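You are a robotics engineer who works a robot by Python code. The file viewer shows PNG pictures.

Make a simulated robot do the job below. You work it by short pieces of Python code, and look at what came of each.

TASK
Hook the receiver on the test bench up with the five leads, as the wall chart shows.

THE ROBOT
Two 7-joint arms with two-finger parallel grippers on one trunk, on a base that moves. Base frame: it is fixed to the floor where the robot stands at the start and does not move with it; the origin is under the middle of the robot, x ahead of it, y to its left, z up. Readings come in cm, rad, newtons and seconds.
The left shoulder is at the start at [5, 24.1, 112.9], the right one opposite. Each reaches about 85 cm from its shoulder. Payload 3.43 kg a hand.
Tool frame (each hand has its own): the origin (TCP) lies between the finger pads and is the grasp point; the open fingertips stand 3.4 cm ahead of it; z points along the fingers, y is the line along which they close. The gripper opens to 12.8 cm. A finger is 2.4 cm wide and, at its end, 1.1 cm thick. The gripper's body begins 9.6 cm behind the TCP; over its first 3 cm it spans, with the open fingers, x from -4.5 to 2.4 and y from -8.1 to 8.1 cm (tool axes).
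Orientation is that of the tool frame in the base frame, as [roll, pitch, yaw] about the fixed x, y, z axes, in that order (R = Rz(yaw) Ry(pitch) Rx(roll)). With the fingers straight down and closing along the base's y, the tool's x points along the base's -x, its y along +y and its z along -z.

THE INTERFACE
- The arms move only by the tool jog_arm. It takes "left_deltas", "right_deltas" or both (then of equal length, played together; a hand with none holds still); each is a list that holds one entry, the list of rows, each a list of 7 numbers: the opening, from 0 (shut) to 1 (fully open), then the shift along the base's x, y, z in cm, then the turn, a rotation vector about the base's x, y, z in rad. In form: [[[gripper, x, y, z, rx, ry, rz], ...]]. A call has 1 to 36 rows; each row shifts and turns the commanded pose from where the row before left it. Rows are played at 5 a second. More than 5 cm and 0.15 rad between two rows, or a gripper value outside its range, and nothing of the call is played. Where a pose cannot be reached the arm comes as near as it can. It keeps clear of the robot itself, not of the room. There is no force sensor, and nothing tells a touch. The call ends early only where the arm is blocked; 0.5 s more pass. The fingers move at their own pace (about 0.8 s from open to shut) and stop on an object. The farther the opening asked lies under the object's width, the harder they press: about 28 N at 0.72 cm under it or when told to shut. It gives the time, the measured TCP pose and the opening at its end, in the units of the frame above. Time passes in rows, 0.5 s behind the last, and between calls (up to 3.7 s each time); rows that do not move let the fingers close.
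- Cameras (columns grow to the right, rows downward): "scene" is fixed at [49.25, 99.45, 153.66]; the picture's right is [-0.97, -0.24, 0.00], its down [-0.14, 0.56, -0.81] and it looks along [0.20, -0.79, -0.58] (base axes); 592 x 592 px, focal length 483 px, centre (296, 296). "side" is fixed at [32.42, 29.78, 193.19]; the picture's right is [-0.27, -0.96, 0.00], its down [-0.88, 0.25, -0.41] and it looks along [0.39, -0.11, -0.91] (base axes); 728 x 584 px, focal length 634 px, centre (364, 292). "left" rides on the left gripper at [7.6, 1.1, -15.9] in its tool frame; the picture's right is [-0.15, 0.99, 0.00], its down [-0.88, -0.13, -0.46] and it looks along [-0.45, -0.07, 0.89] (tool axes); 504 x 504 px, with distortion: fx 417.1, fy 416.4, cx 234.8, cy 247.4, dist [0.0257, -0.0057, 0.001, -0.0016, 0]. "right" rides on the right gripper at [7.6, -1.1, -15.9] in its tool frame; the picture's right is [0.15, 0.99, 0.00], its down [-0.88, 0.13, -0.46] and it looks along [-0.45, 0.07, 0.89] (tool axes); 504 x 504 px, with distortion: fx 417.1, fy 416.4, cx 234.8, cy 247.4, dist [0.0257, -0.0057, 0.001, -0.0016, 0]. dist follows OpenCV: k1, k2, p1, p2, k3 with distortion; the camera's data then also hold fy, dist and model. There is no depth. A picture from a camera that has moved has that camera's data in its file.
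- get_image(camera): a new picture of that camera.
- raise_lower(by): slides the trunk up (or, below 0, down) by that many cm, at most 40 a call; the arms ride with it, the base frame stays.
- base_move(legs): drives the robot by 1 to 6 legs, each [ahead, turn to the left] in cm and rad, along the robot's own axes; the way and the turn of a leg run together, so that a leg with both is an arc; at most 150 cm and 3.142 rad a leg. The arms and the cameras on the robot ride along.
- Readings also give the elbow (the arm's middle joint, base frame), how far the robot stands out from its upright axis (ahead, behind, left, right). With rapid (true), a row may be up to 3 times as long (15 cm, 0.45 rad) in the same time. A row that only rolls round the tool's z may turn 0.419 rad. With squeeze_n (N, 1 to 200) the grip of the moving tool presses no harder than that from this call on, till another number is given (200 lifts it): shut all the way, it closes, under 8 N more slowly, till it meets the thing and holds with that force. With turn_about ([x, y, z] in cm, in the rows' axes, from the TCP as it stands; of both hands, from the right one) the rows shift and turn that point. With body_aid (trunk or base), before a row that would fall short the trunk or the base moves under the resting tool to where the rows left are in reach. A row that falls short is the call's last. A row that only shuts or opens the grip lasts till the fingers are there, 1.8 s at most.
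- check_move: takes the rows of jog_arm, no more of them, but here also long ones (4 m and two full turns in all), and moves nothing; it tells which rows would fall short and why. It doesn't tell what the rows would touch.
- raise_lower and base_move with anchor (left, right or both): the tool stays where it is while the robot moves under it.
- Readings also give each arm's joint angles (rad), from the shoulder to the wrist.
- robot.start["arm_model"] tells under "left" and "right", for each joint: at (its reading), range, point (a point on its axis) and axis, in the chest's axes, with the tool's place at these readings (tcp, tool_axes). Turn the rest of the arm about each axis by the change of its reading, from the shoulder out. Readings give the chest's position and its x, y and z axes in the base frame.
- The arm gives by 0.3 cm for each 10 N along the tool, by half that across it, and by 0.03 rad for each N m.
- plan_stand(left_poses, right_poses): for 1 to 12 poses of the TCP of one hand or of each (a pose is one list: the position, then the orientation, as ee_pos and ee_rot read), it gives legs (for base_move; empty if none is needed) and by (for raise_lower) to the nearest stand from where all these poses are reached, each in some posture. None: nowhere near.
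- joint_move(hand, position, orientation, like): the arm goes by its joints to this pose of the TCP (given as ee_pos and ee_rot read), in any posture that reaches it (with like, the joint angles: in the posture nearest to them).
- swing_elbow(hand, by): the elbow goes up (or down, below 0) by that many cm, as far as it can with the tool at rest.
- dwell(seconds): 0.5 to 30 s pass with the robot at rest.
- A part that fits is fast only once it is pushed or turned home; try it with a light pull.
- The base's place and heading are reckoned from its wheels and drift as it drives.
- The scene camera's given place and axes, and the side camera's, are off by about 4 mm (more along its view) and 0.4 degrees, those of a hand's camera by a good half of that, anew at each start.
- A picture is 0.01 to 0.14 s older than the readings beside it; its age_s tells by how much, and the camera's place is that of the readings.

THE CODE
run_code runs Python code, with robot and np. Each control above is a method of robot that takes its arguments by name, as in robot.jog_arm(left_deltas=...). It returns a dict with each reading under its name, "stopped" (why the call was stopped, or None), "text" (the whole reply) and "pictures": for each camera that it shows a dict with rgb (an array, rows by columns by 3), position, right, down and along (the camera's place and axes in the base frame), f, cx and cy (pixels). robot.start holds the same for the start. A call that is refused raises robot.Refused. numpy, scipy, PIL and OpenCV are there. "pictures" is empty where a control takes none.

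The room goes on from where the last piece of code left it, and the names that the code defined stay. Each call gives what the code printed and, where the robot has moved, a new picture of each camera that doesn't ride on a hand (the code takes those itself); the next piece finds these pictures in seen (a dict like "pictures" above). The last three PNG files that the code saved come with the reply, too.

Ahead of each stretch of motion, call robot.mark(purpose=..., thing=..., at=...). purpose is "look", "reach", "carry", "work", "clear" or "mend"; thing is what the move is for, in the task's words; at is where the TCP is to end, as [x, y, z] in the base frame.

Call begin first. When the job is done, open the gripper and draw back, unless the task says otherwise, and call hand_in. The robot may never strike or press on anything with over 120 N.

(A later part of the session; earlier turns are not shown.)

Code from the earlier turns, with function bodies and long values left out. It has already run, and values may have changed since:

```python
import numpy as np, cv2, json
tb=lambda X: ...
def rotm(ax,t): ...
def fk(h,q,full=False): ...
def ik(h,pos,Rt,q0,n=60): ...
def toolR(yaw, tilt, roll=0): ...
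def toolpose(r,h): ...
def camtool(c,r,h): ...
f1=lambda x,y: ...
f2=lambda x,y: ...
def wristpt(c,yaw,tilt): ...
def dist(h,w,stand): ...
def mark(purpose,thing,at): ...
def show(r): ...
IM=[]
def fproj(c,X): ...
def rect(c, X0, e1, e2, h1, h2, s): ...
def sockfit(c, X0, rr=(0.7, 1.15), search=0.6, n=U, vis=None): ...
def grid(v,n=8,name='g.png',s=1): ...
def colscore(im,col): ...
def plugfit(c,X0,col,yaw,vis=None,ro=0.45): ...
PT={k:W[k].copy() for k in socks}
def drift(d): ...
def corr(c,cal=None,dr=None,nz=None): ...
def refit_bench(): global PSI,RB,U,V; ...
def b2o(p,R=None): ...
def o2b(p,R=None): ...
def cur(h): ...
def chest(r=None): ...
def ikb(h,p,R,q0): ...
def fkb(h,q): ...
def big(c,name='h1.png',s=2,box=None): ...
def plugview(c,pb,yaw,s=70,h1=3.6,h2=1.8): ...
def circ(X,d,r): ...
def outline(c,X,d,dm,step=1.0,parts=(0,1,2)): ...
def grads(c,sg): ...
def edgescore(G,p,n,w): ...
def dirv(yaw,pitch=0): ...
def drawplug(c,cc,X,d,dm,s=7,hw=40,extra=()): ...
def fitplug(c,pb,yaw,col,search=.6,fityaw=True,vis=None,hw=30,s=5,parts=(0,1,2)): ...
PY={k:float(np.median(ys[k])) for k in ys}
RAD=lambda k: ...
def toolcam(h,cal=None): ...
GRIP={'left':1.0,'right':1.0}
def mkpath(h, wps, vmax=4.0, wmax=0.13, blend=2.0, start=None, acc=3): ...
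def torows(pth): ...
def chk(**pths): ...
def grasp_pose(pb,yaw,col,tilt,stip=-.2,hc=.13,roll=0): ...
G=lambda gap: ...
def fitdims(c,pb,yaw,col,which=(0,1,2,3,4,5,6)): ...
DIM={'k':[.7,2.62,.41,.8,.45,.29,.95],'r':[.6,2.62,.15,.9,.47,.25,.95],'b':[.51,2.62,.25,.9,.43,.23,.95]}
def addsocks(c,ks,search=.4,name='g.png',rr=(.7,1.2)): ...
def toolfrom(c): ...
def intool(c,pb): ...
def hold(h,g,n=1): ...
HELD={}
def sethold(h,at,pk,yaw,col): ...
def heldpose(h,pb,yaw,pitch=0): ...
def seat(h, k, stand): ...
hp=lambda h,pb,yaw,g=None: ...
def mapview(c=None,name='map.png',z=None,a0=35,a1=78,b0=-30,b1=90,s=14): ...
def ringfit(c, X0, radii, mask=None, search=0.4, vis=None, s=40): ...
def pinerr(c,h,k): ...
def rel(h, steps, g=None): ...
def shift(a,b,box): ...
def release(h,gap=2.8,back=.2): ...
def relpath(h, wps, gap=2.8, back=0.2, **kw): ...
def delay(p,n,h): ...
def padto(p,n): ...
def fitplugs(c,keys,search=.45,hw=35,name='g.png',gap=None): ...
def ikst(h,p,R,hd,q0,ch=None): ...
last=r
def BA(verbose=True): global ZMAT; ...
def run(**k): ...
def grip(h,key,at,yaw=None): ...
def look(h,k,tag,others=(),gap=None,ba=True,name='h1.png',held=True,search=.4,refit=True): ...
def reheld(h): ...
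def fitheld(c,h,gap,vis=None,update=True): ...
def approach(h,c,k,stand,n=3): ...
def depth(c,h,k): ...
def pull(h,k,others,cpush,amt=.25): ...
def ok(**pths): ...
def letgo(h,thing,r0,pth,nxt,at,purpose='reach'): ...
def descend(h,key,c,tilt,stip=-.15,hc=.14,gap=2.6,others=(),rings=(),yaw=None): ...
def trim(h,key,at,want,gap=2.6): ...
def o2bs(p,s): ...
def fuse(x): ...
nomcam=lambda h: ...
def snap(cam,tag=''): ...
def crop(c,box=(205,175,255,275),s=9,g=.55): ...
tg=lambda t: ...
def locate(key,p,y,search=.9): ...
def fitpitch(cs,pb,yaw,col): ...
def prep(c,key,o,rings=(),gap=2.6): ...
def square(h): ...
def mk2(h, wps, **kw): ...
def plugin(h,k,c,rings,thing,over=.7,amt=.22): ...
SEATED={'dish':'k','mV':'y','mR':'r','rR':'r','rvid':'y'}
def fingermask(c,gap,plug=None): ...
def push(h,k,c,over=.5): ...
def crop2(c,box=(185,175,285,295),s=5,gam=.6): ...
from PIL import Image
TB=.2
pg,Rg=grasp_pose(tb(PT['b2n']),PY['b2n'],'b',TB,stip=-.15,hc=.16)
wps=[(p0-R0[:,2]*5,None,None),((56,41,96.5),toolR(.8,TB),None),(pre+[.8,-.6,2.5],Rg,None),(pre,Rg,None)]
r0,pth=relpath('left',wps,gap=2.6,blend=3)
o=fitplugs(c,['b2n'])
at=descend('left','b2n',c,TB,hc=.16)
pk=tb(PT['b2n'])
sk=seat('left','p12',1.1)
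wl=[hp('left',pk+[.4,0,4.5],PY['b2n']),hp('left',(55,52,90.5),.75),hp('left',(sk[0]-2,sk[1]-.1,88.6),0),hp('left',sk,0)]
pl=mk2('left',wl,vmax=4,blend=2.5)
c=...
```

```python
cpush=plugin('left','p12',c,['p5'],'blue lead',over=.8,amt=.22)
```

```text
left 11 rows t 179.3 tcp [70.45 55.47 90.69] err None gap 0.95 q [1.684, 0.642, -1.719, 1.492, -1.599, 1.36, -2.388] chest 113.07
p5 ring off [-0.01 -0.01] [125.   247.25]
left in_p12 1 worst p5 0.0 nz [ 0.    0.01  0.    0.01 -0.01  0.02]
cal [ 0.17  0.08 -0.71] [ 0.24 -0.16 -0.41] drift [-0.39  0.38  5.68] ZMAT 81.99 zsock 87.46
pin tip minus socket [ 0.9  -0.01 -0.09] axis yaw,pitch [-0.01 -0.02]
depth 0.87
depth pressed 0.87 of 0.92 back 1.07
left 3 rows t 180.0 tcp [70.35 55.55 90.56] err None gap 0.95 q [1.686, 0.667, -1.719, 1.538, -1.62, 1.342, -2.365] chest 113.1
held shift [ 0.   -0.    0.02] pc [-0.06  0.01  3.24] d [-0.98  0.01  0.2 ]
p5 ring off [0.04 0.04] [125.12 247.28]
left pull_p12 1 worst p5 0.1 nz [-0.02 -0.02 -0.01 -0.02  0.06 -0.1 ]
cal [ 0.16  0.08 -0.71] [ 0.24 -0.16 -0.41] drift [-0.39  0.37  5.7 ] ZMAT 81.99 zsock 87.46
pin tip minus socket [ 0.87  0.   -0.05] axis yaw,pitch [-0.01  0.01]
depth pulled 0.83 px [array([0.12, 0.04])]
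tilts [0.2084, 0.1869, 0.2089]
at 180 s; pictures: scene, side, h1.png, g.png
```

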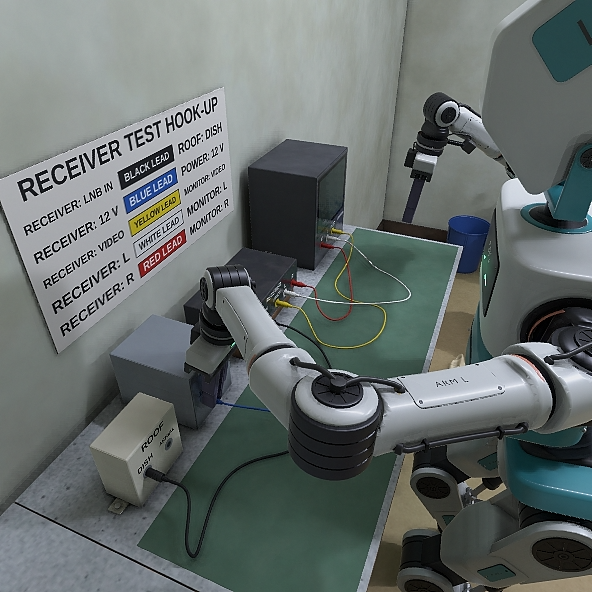

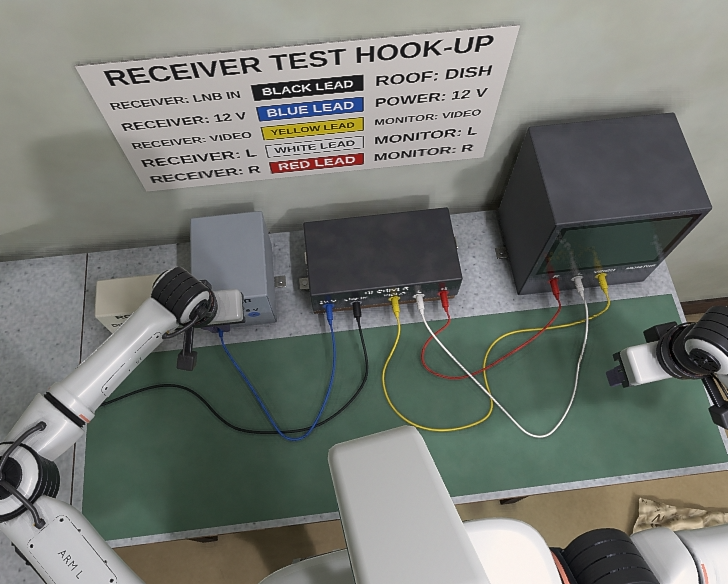

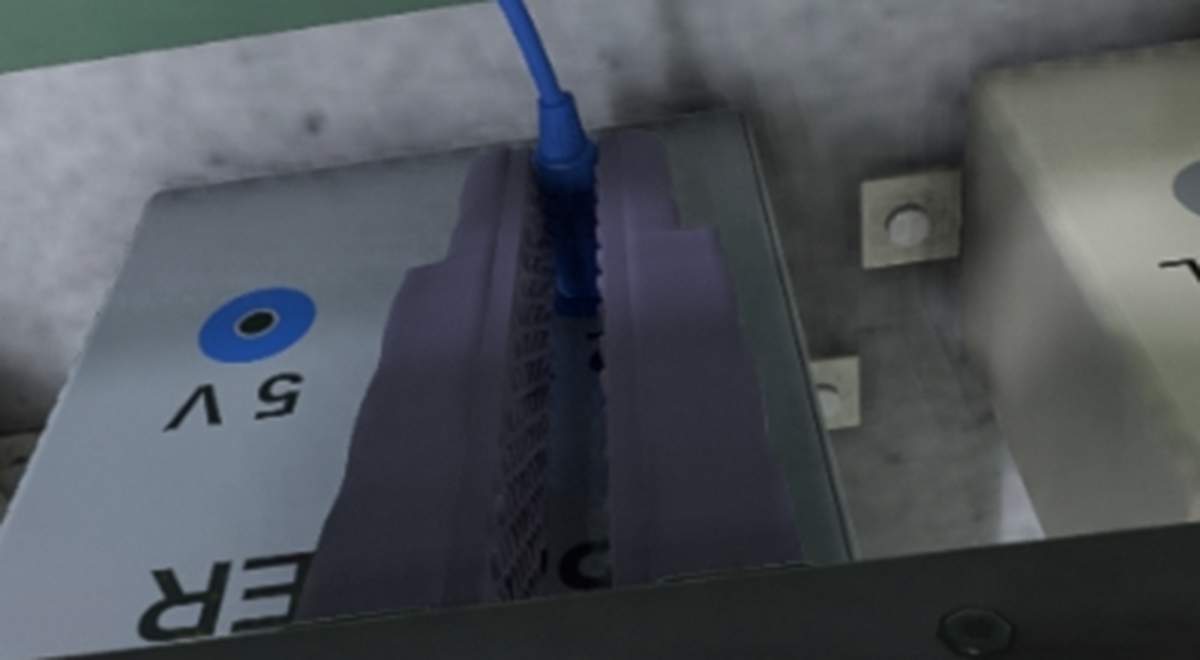

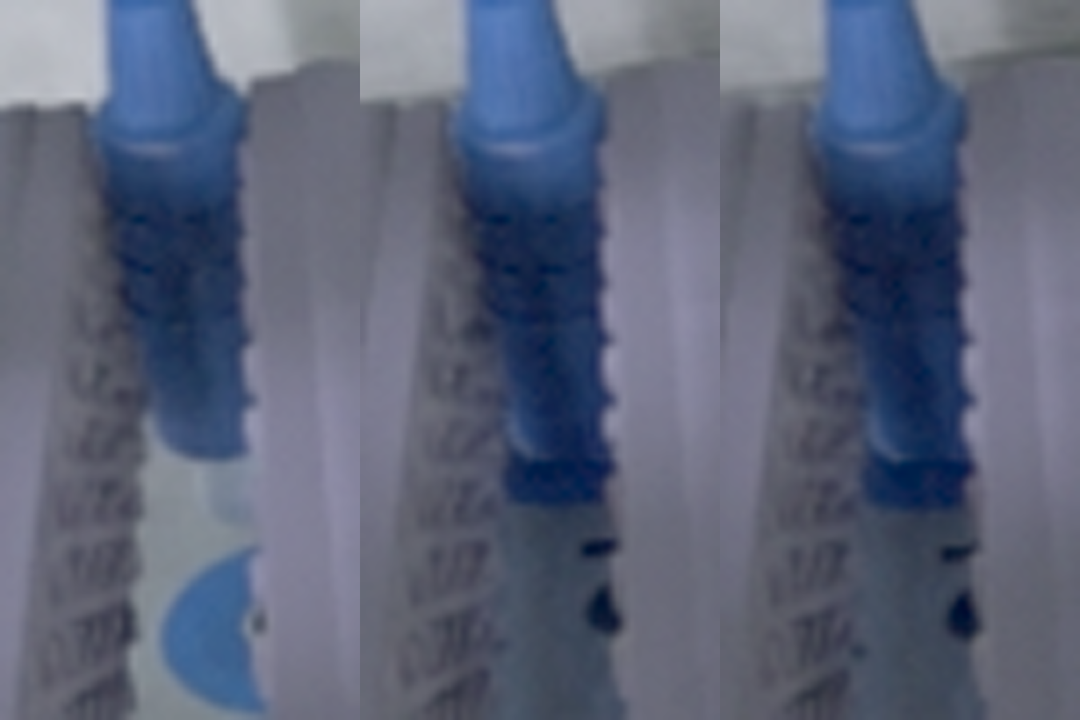

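```python
SEATED['p12']='b'
p0,R0=cur('left')
pe=np.array([52,64,104.])
wps=[(p0-R0[:,2]*5,None,None),((63,58,100.5),None,None),(pe,toolR(0,.3),1.0)]
r0,pth=relpath('left',wps,gap=2.6,blend=3)
if ok(left=pth):
    mark('clear','blue lead',b2o(pe));run(left=r0,verbose=False)
    cr=snap('left','rel_p12');big(cr,'g0.png',3,(110,150,360,340));HELD['left']=None
    n=len(pth[1]);gr=np.linspace(GRIP['right'],1,n+1)[1:]
    run(left=pth,right=[[float(g)]+[0.]*6 for g in gr])
    cl=snap('left','end');big(cl,'h1.png',2)
    sd=snap('side');big(sd,'sd.png',3,(80,240,640,460))
else: chk(left=pth)
```

```text
left 9 rows t 183.3 tcp [ 51.9   64.09 103.98] err [-0.1   0.09 -0.02 -0.57 -1.    0.99] gap 12.8 q [2.028, 1.286, -1.553, 2.206, -1.417, 1.658, -2.307] chest 112.79
right 9 rows t 183.3 tcp [ 50.04  -8.03 101.97] err None gap 12.78 q [2.51, 1.698, -1.951, 2.224, 1.759, -1.955, 0.585] chest 112.79
at 183 s; pictures: scene, side, g0.png, h1.png, sd.png
```

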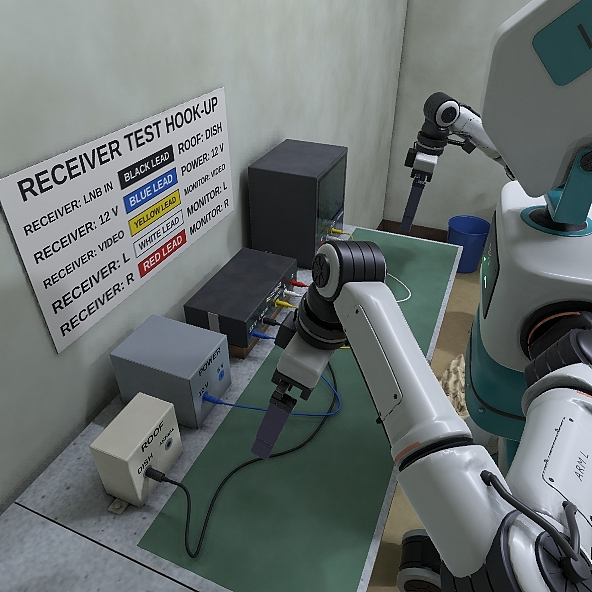

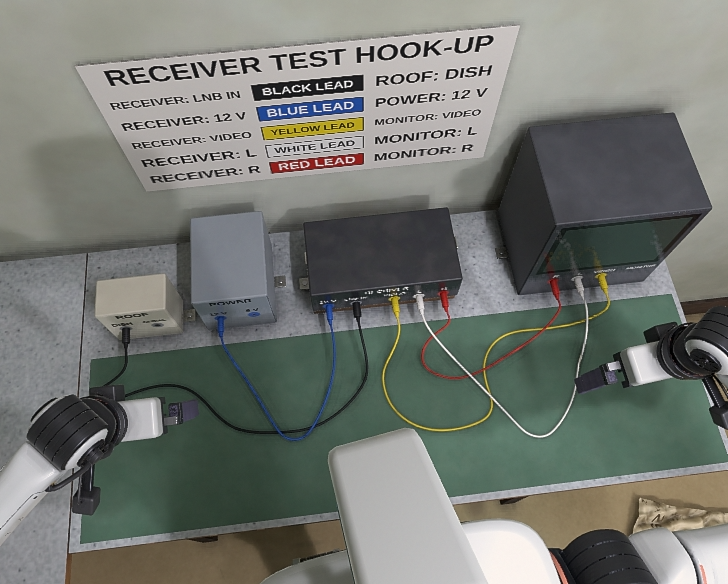

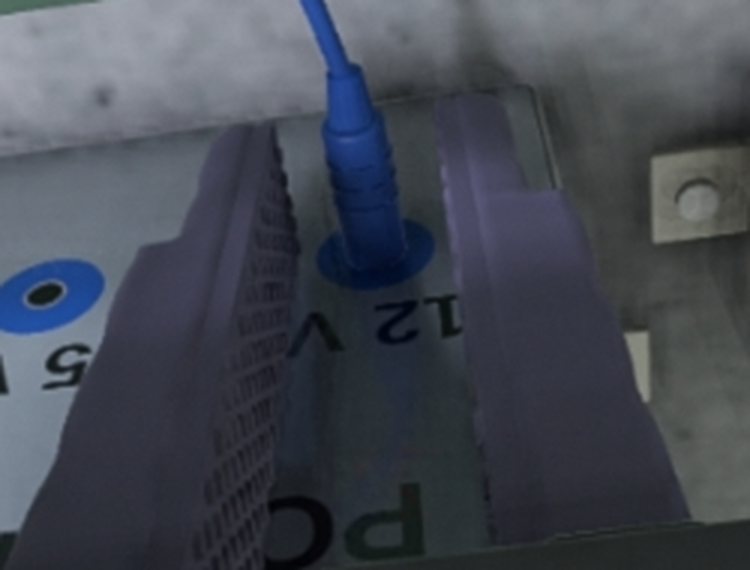

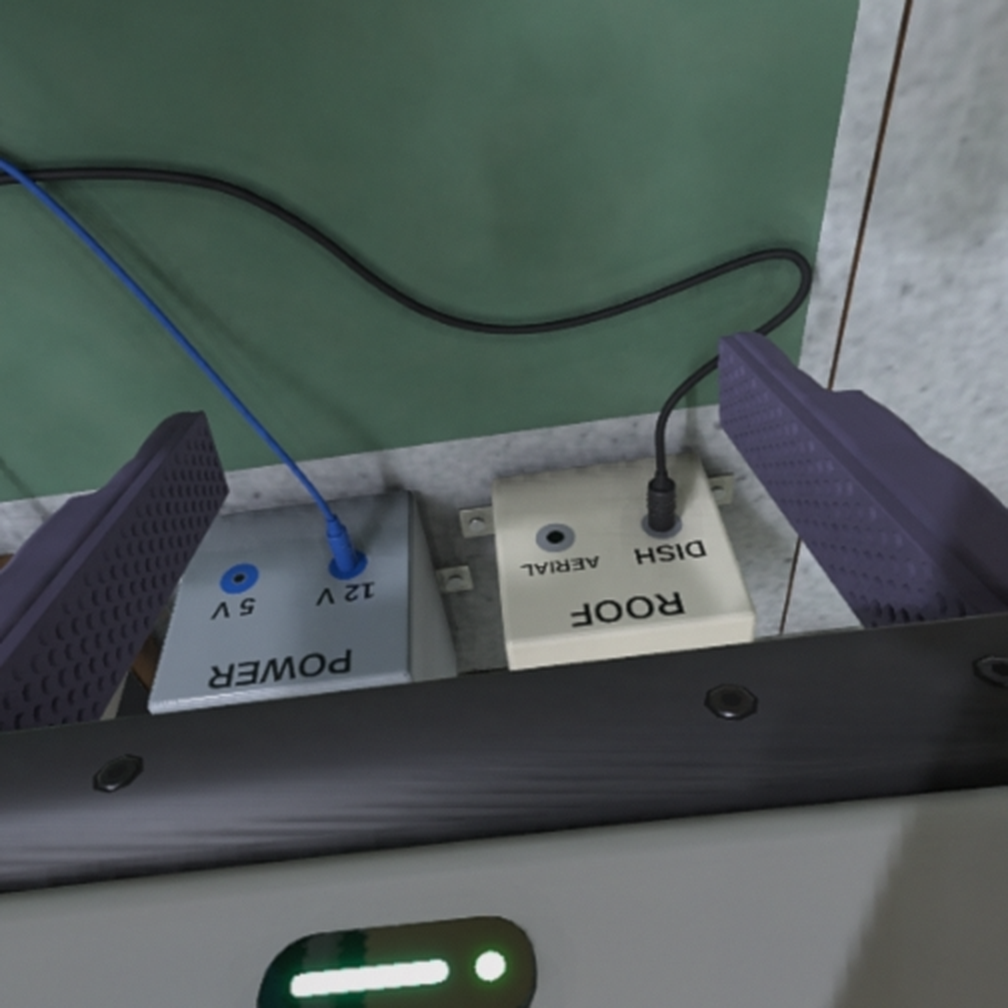

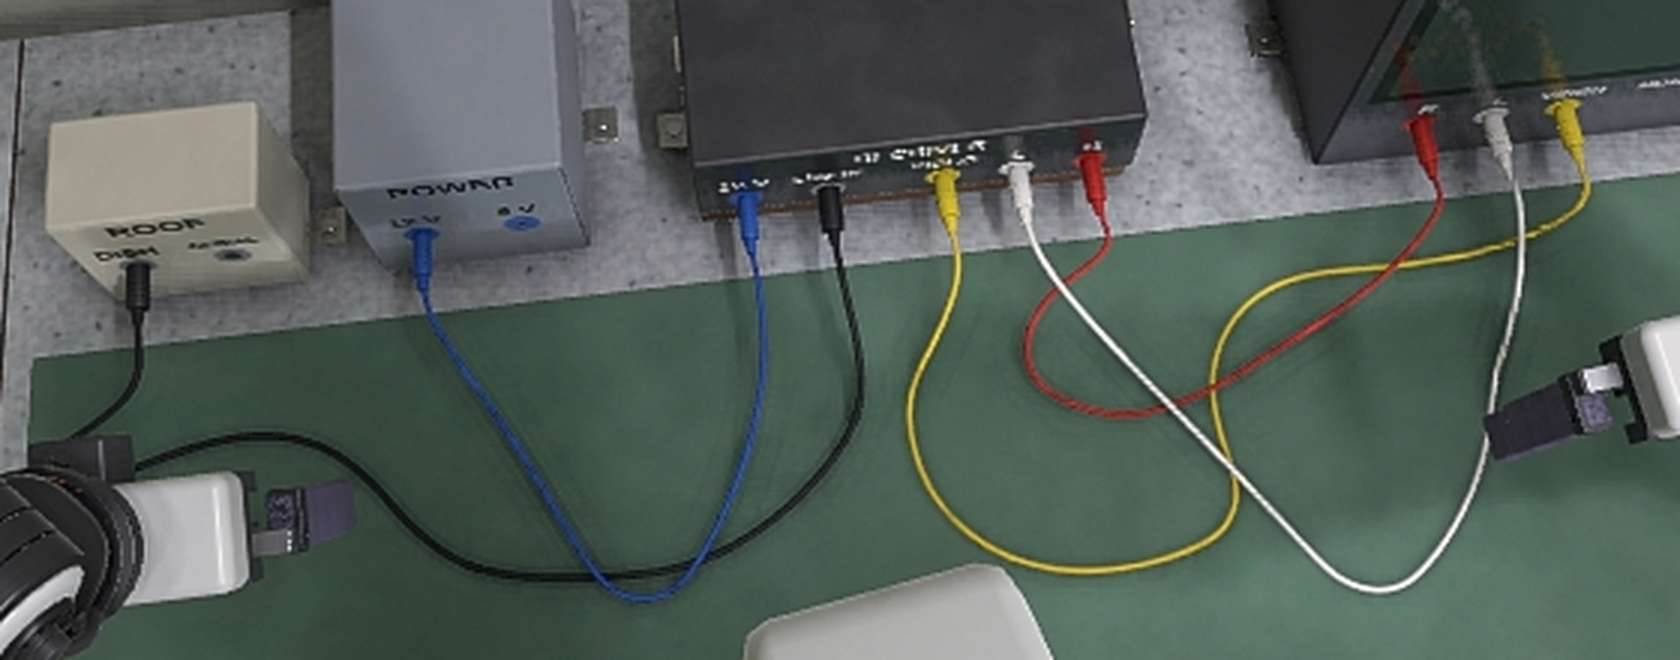

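```python
cr=snap('right','end');im=cr['rgb'][::-1,::-1];Image.fromarray(cv2.resize(im,None,fx=2,fy=2,interpolation=cv2.INTER_CUBIC)).save('r.png')
sd=snap('side');vis=[]
for k,col in SEATED.items():
    pc=tb(PT[k])-[DIM[col][1]/2,0,0]
    p,y,uv=fitplug(sd,pc,0,col,search=.5,vis=vis,hw=18,s=6);print(k,col,np.round(p-pc,2),round(y,2))
grid(vis,5,'g.png')
```

```text
dish k [ 0.07 -0.04  0.  ] 0.03
mV y [ 0.14 -0.01  0.  ] -0.05
mR r [-0.01 -0.01  0.  ] -0.04
rR r [0.08 0.03 0.  ] 0.0
rvid y [ 0.21 -0.03  0.  ] 0.04
mL w [ 0.16 -0.1   0.  ] -0.01
rL w [ 0.17 -0.07  0.  ] 0.01
rlnb k [0.   0.02 0.  ] -0.0
r12 b [ 0.01 -0.05  0.  ] -0.06
p12 b [ 0.13 -0.01  0.  ] -0.02
at 183 s; pictures: r.png, g.png
```

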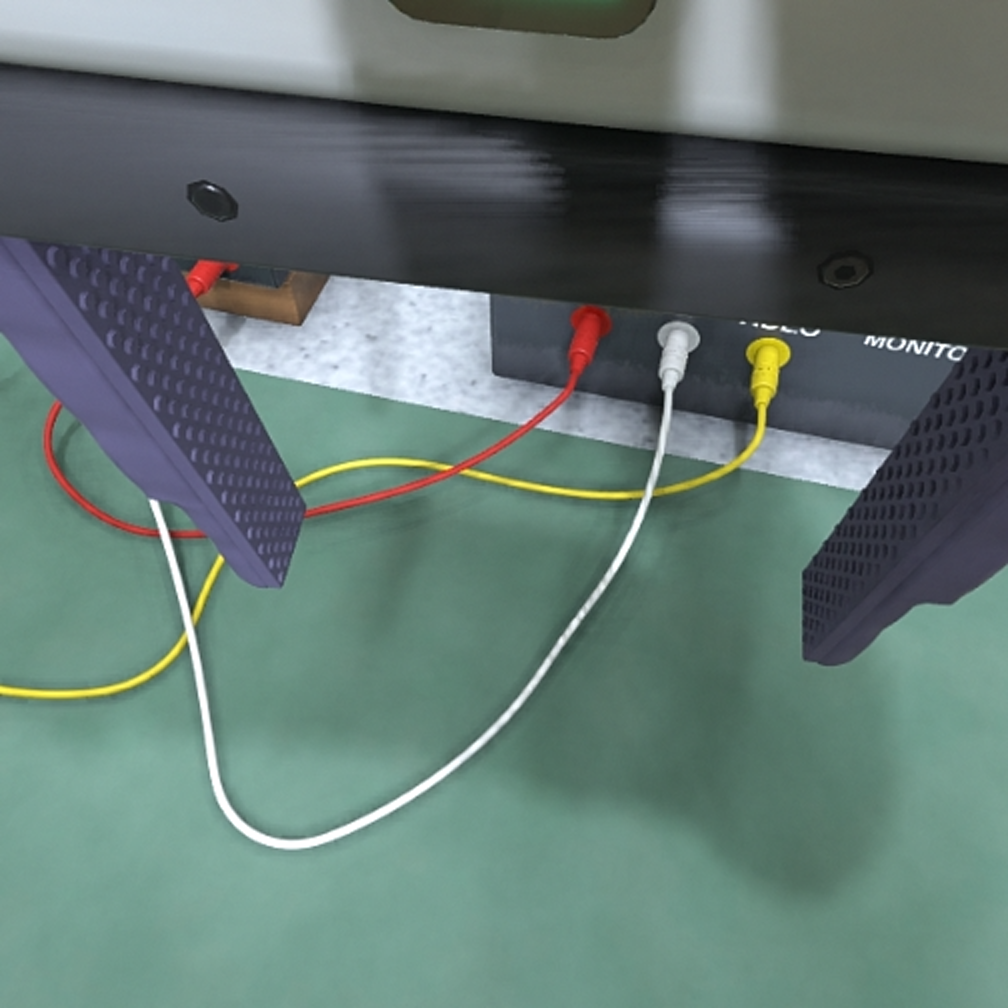

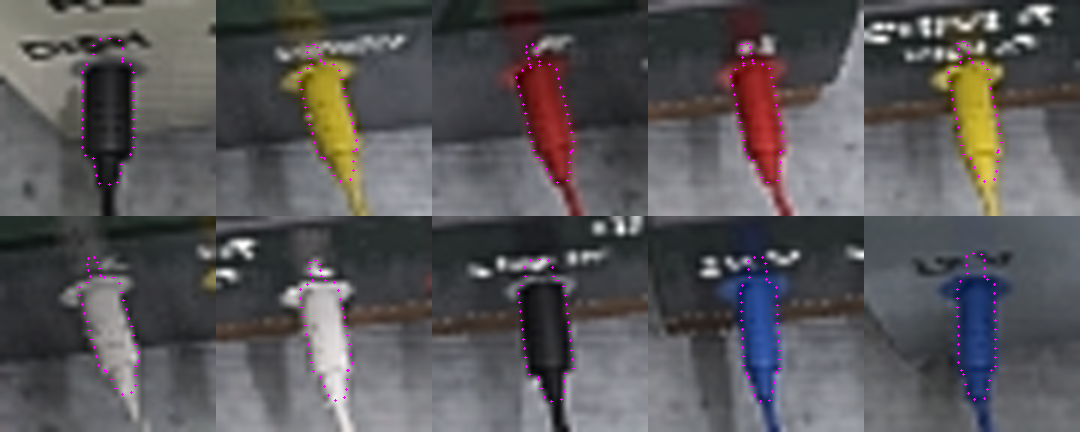

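```python
tags=[x['tag'] for x in IM if 'mL' in x['tag'] or 'mR' in x['tag']];print(tags)
t=[x for x in tags if 'mL' in x][-1];im=tg(t)['rgb'][130:350,40:440][::-1,::-1]
Image.fromarray(cv2.resize(im,None,fx=3,fy=3,interpolation=cv2.INTER_CUBIC)).save('r.png')
t=[x for x in tags if 'mR' in x][-1];im=tg(t)['rgb'][130:350,40:440][::-1,::-1]
Image.fromarray(cv2.resize(im,None,fx=3,fy=3,interpolation=cv2.INTER_CUBIC)).save('r2.png')
```

```text
['pre_mR', 'in_mR', 'in_mR2', 'pull_mR', 'pre_mL', 'in_mL', 'pull_mL']
at 183 s; pictures: r.png, r2.png
```

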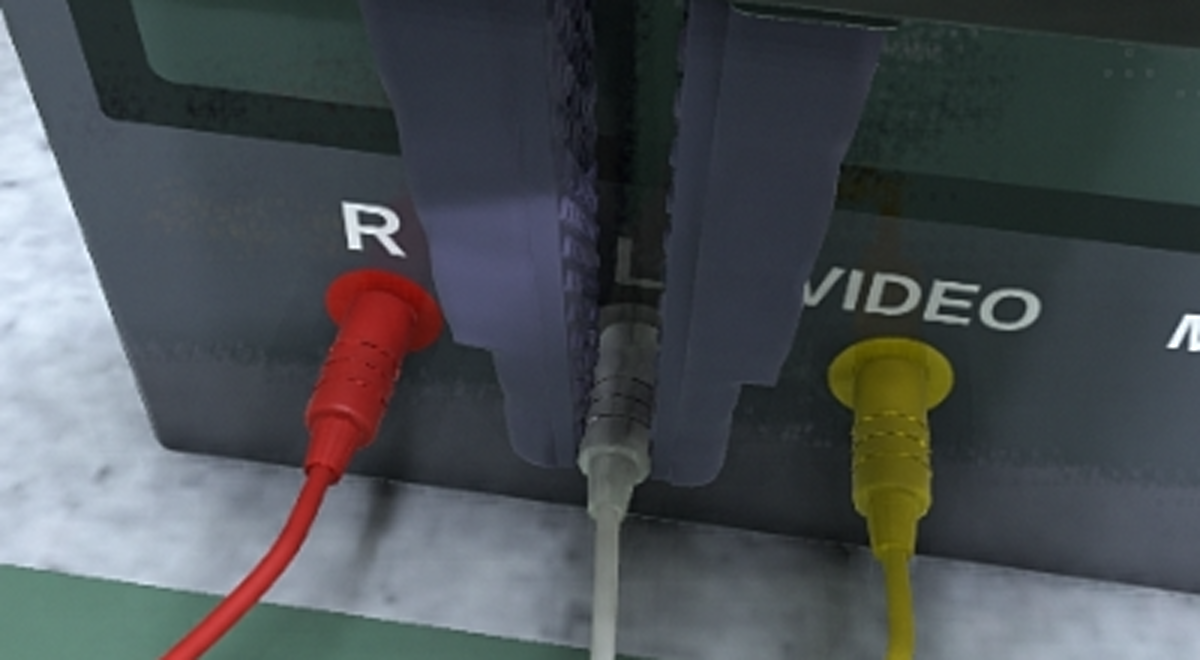

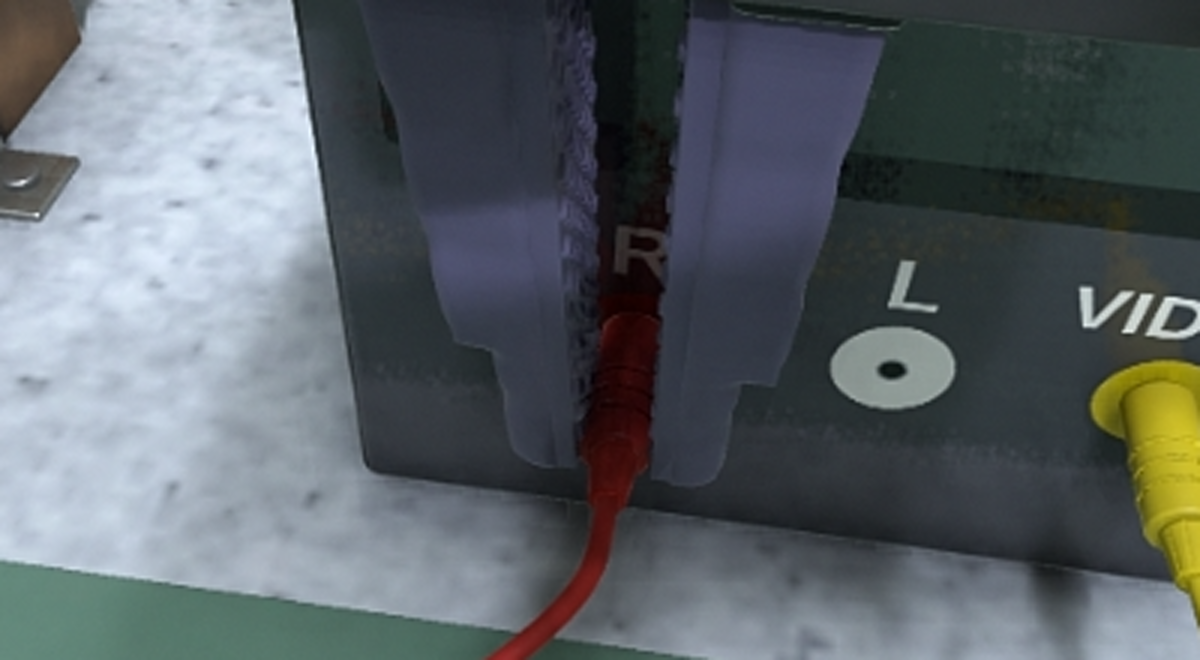

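Request:
hand_in()

```text
Handed in.
```

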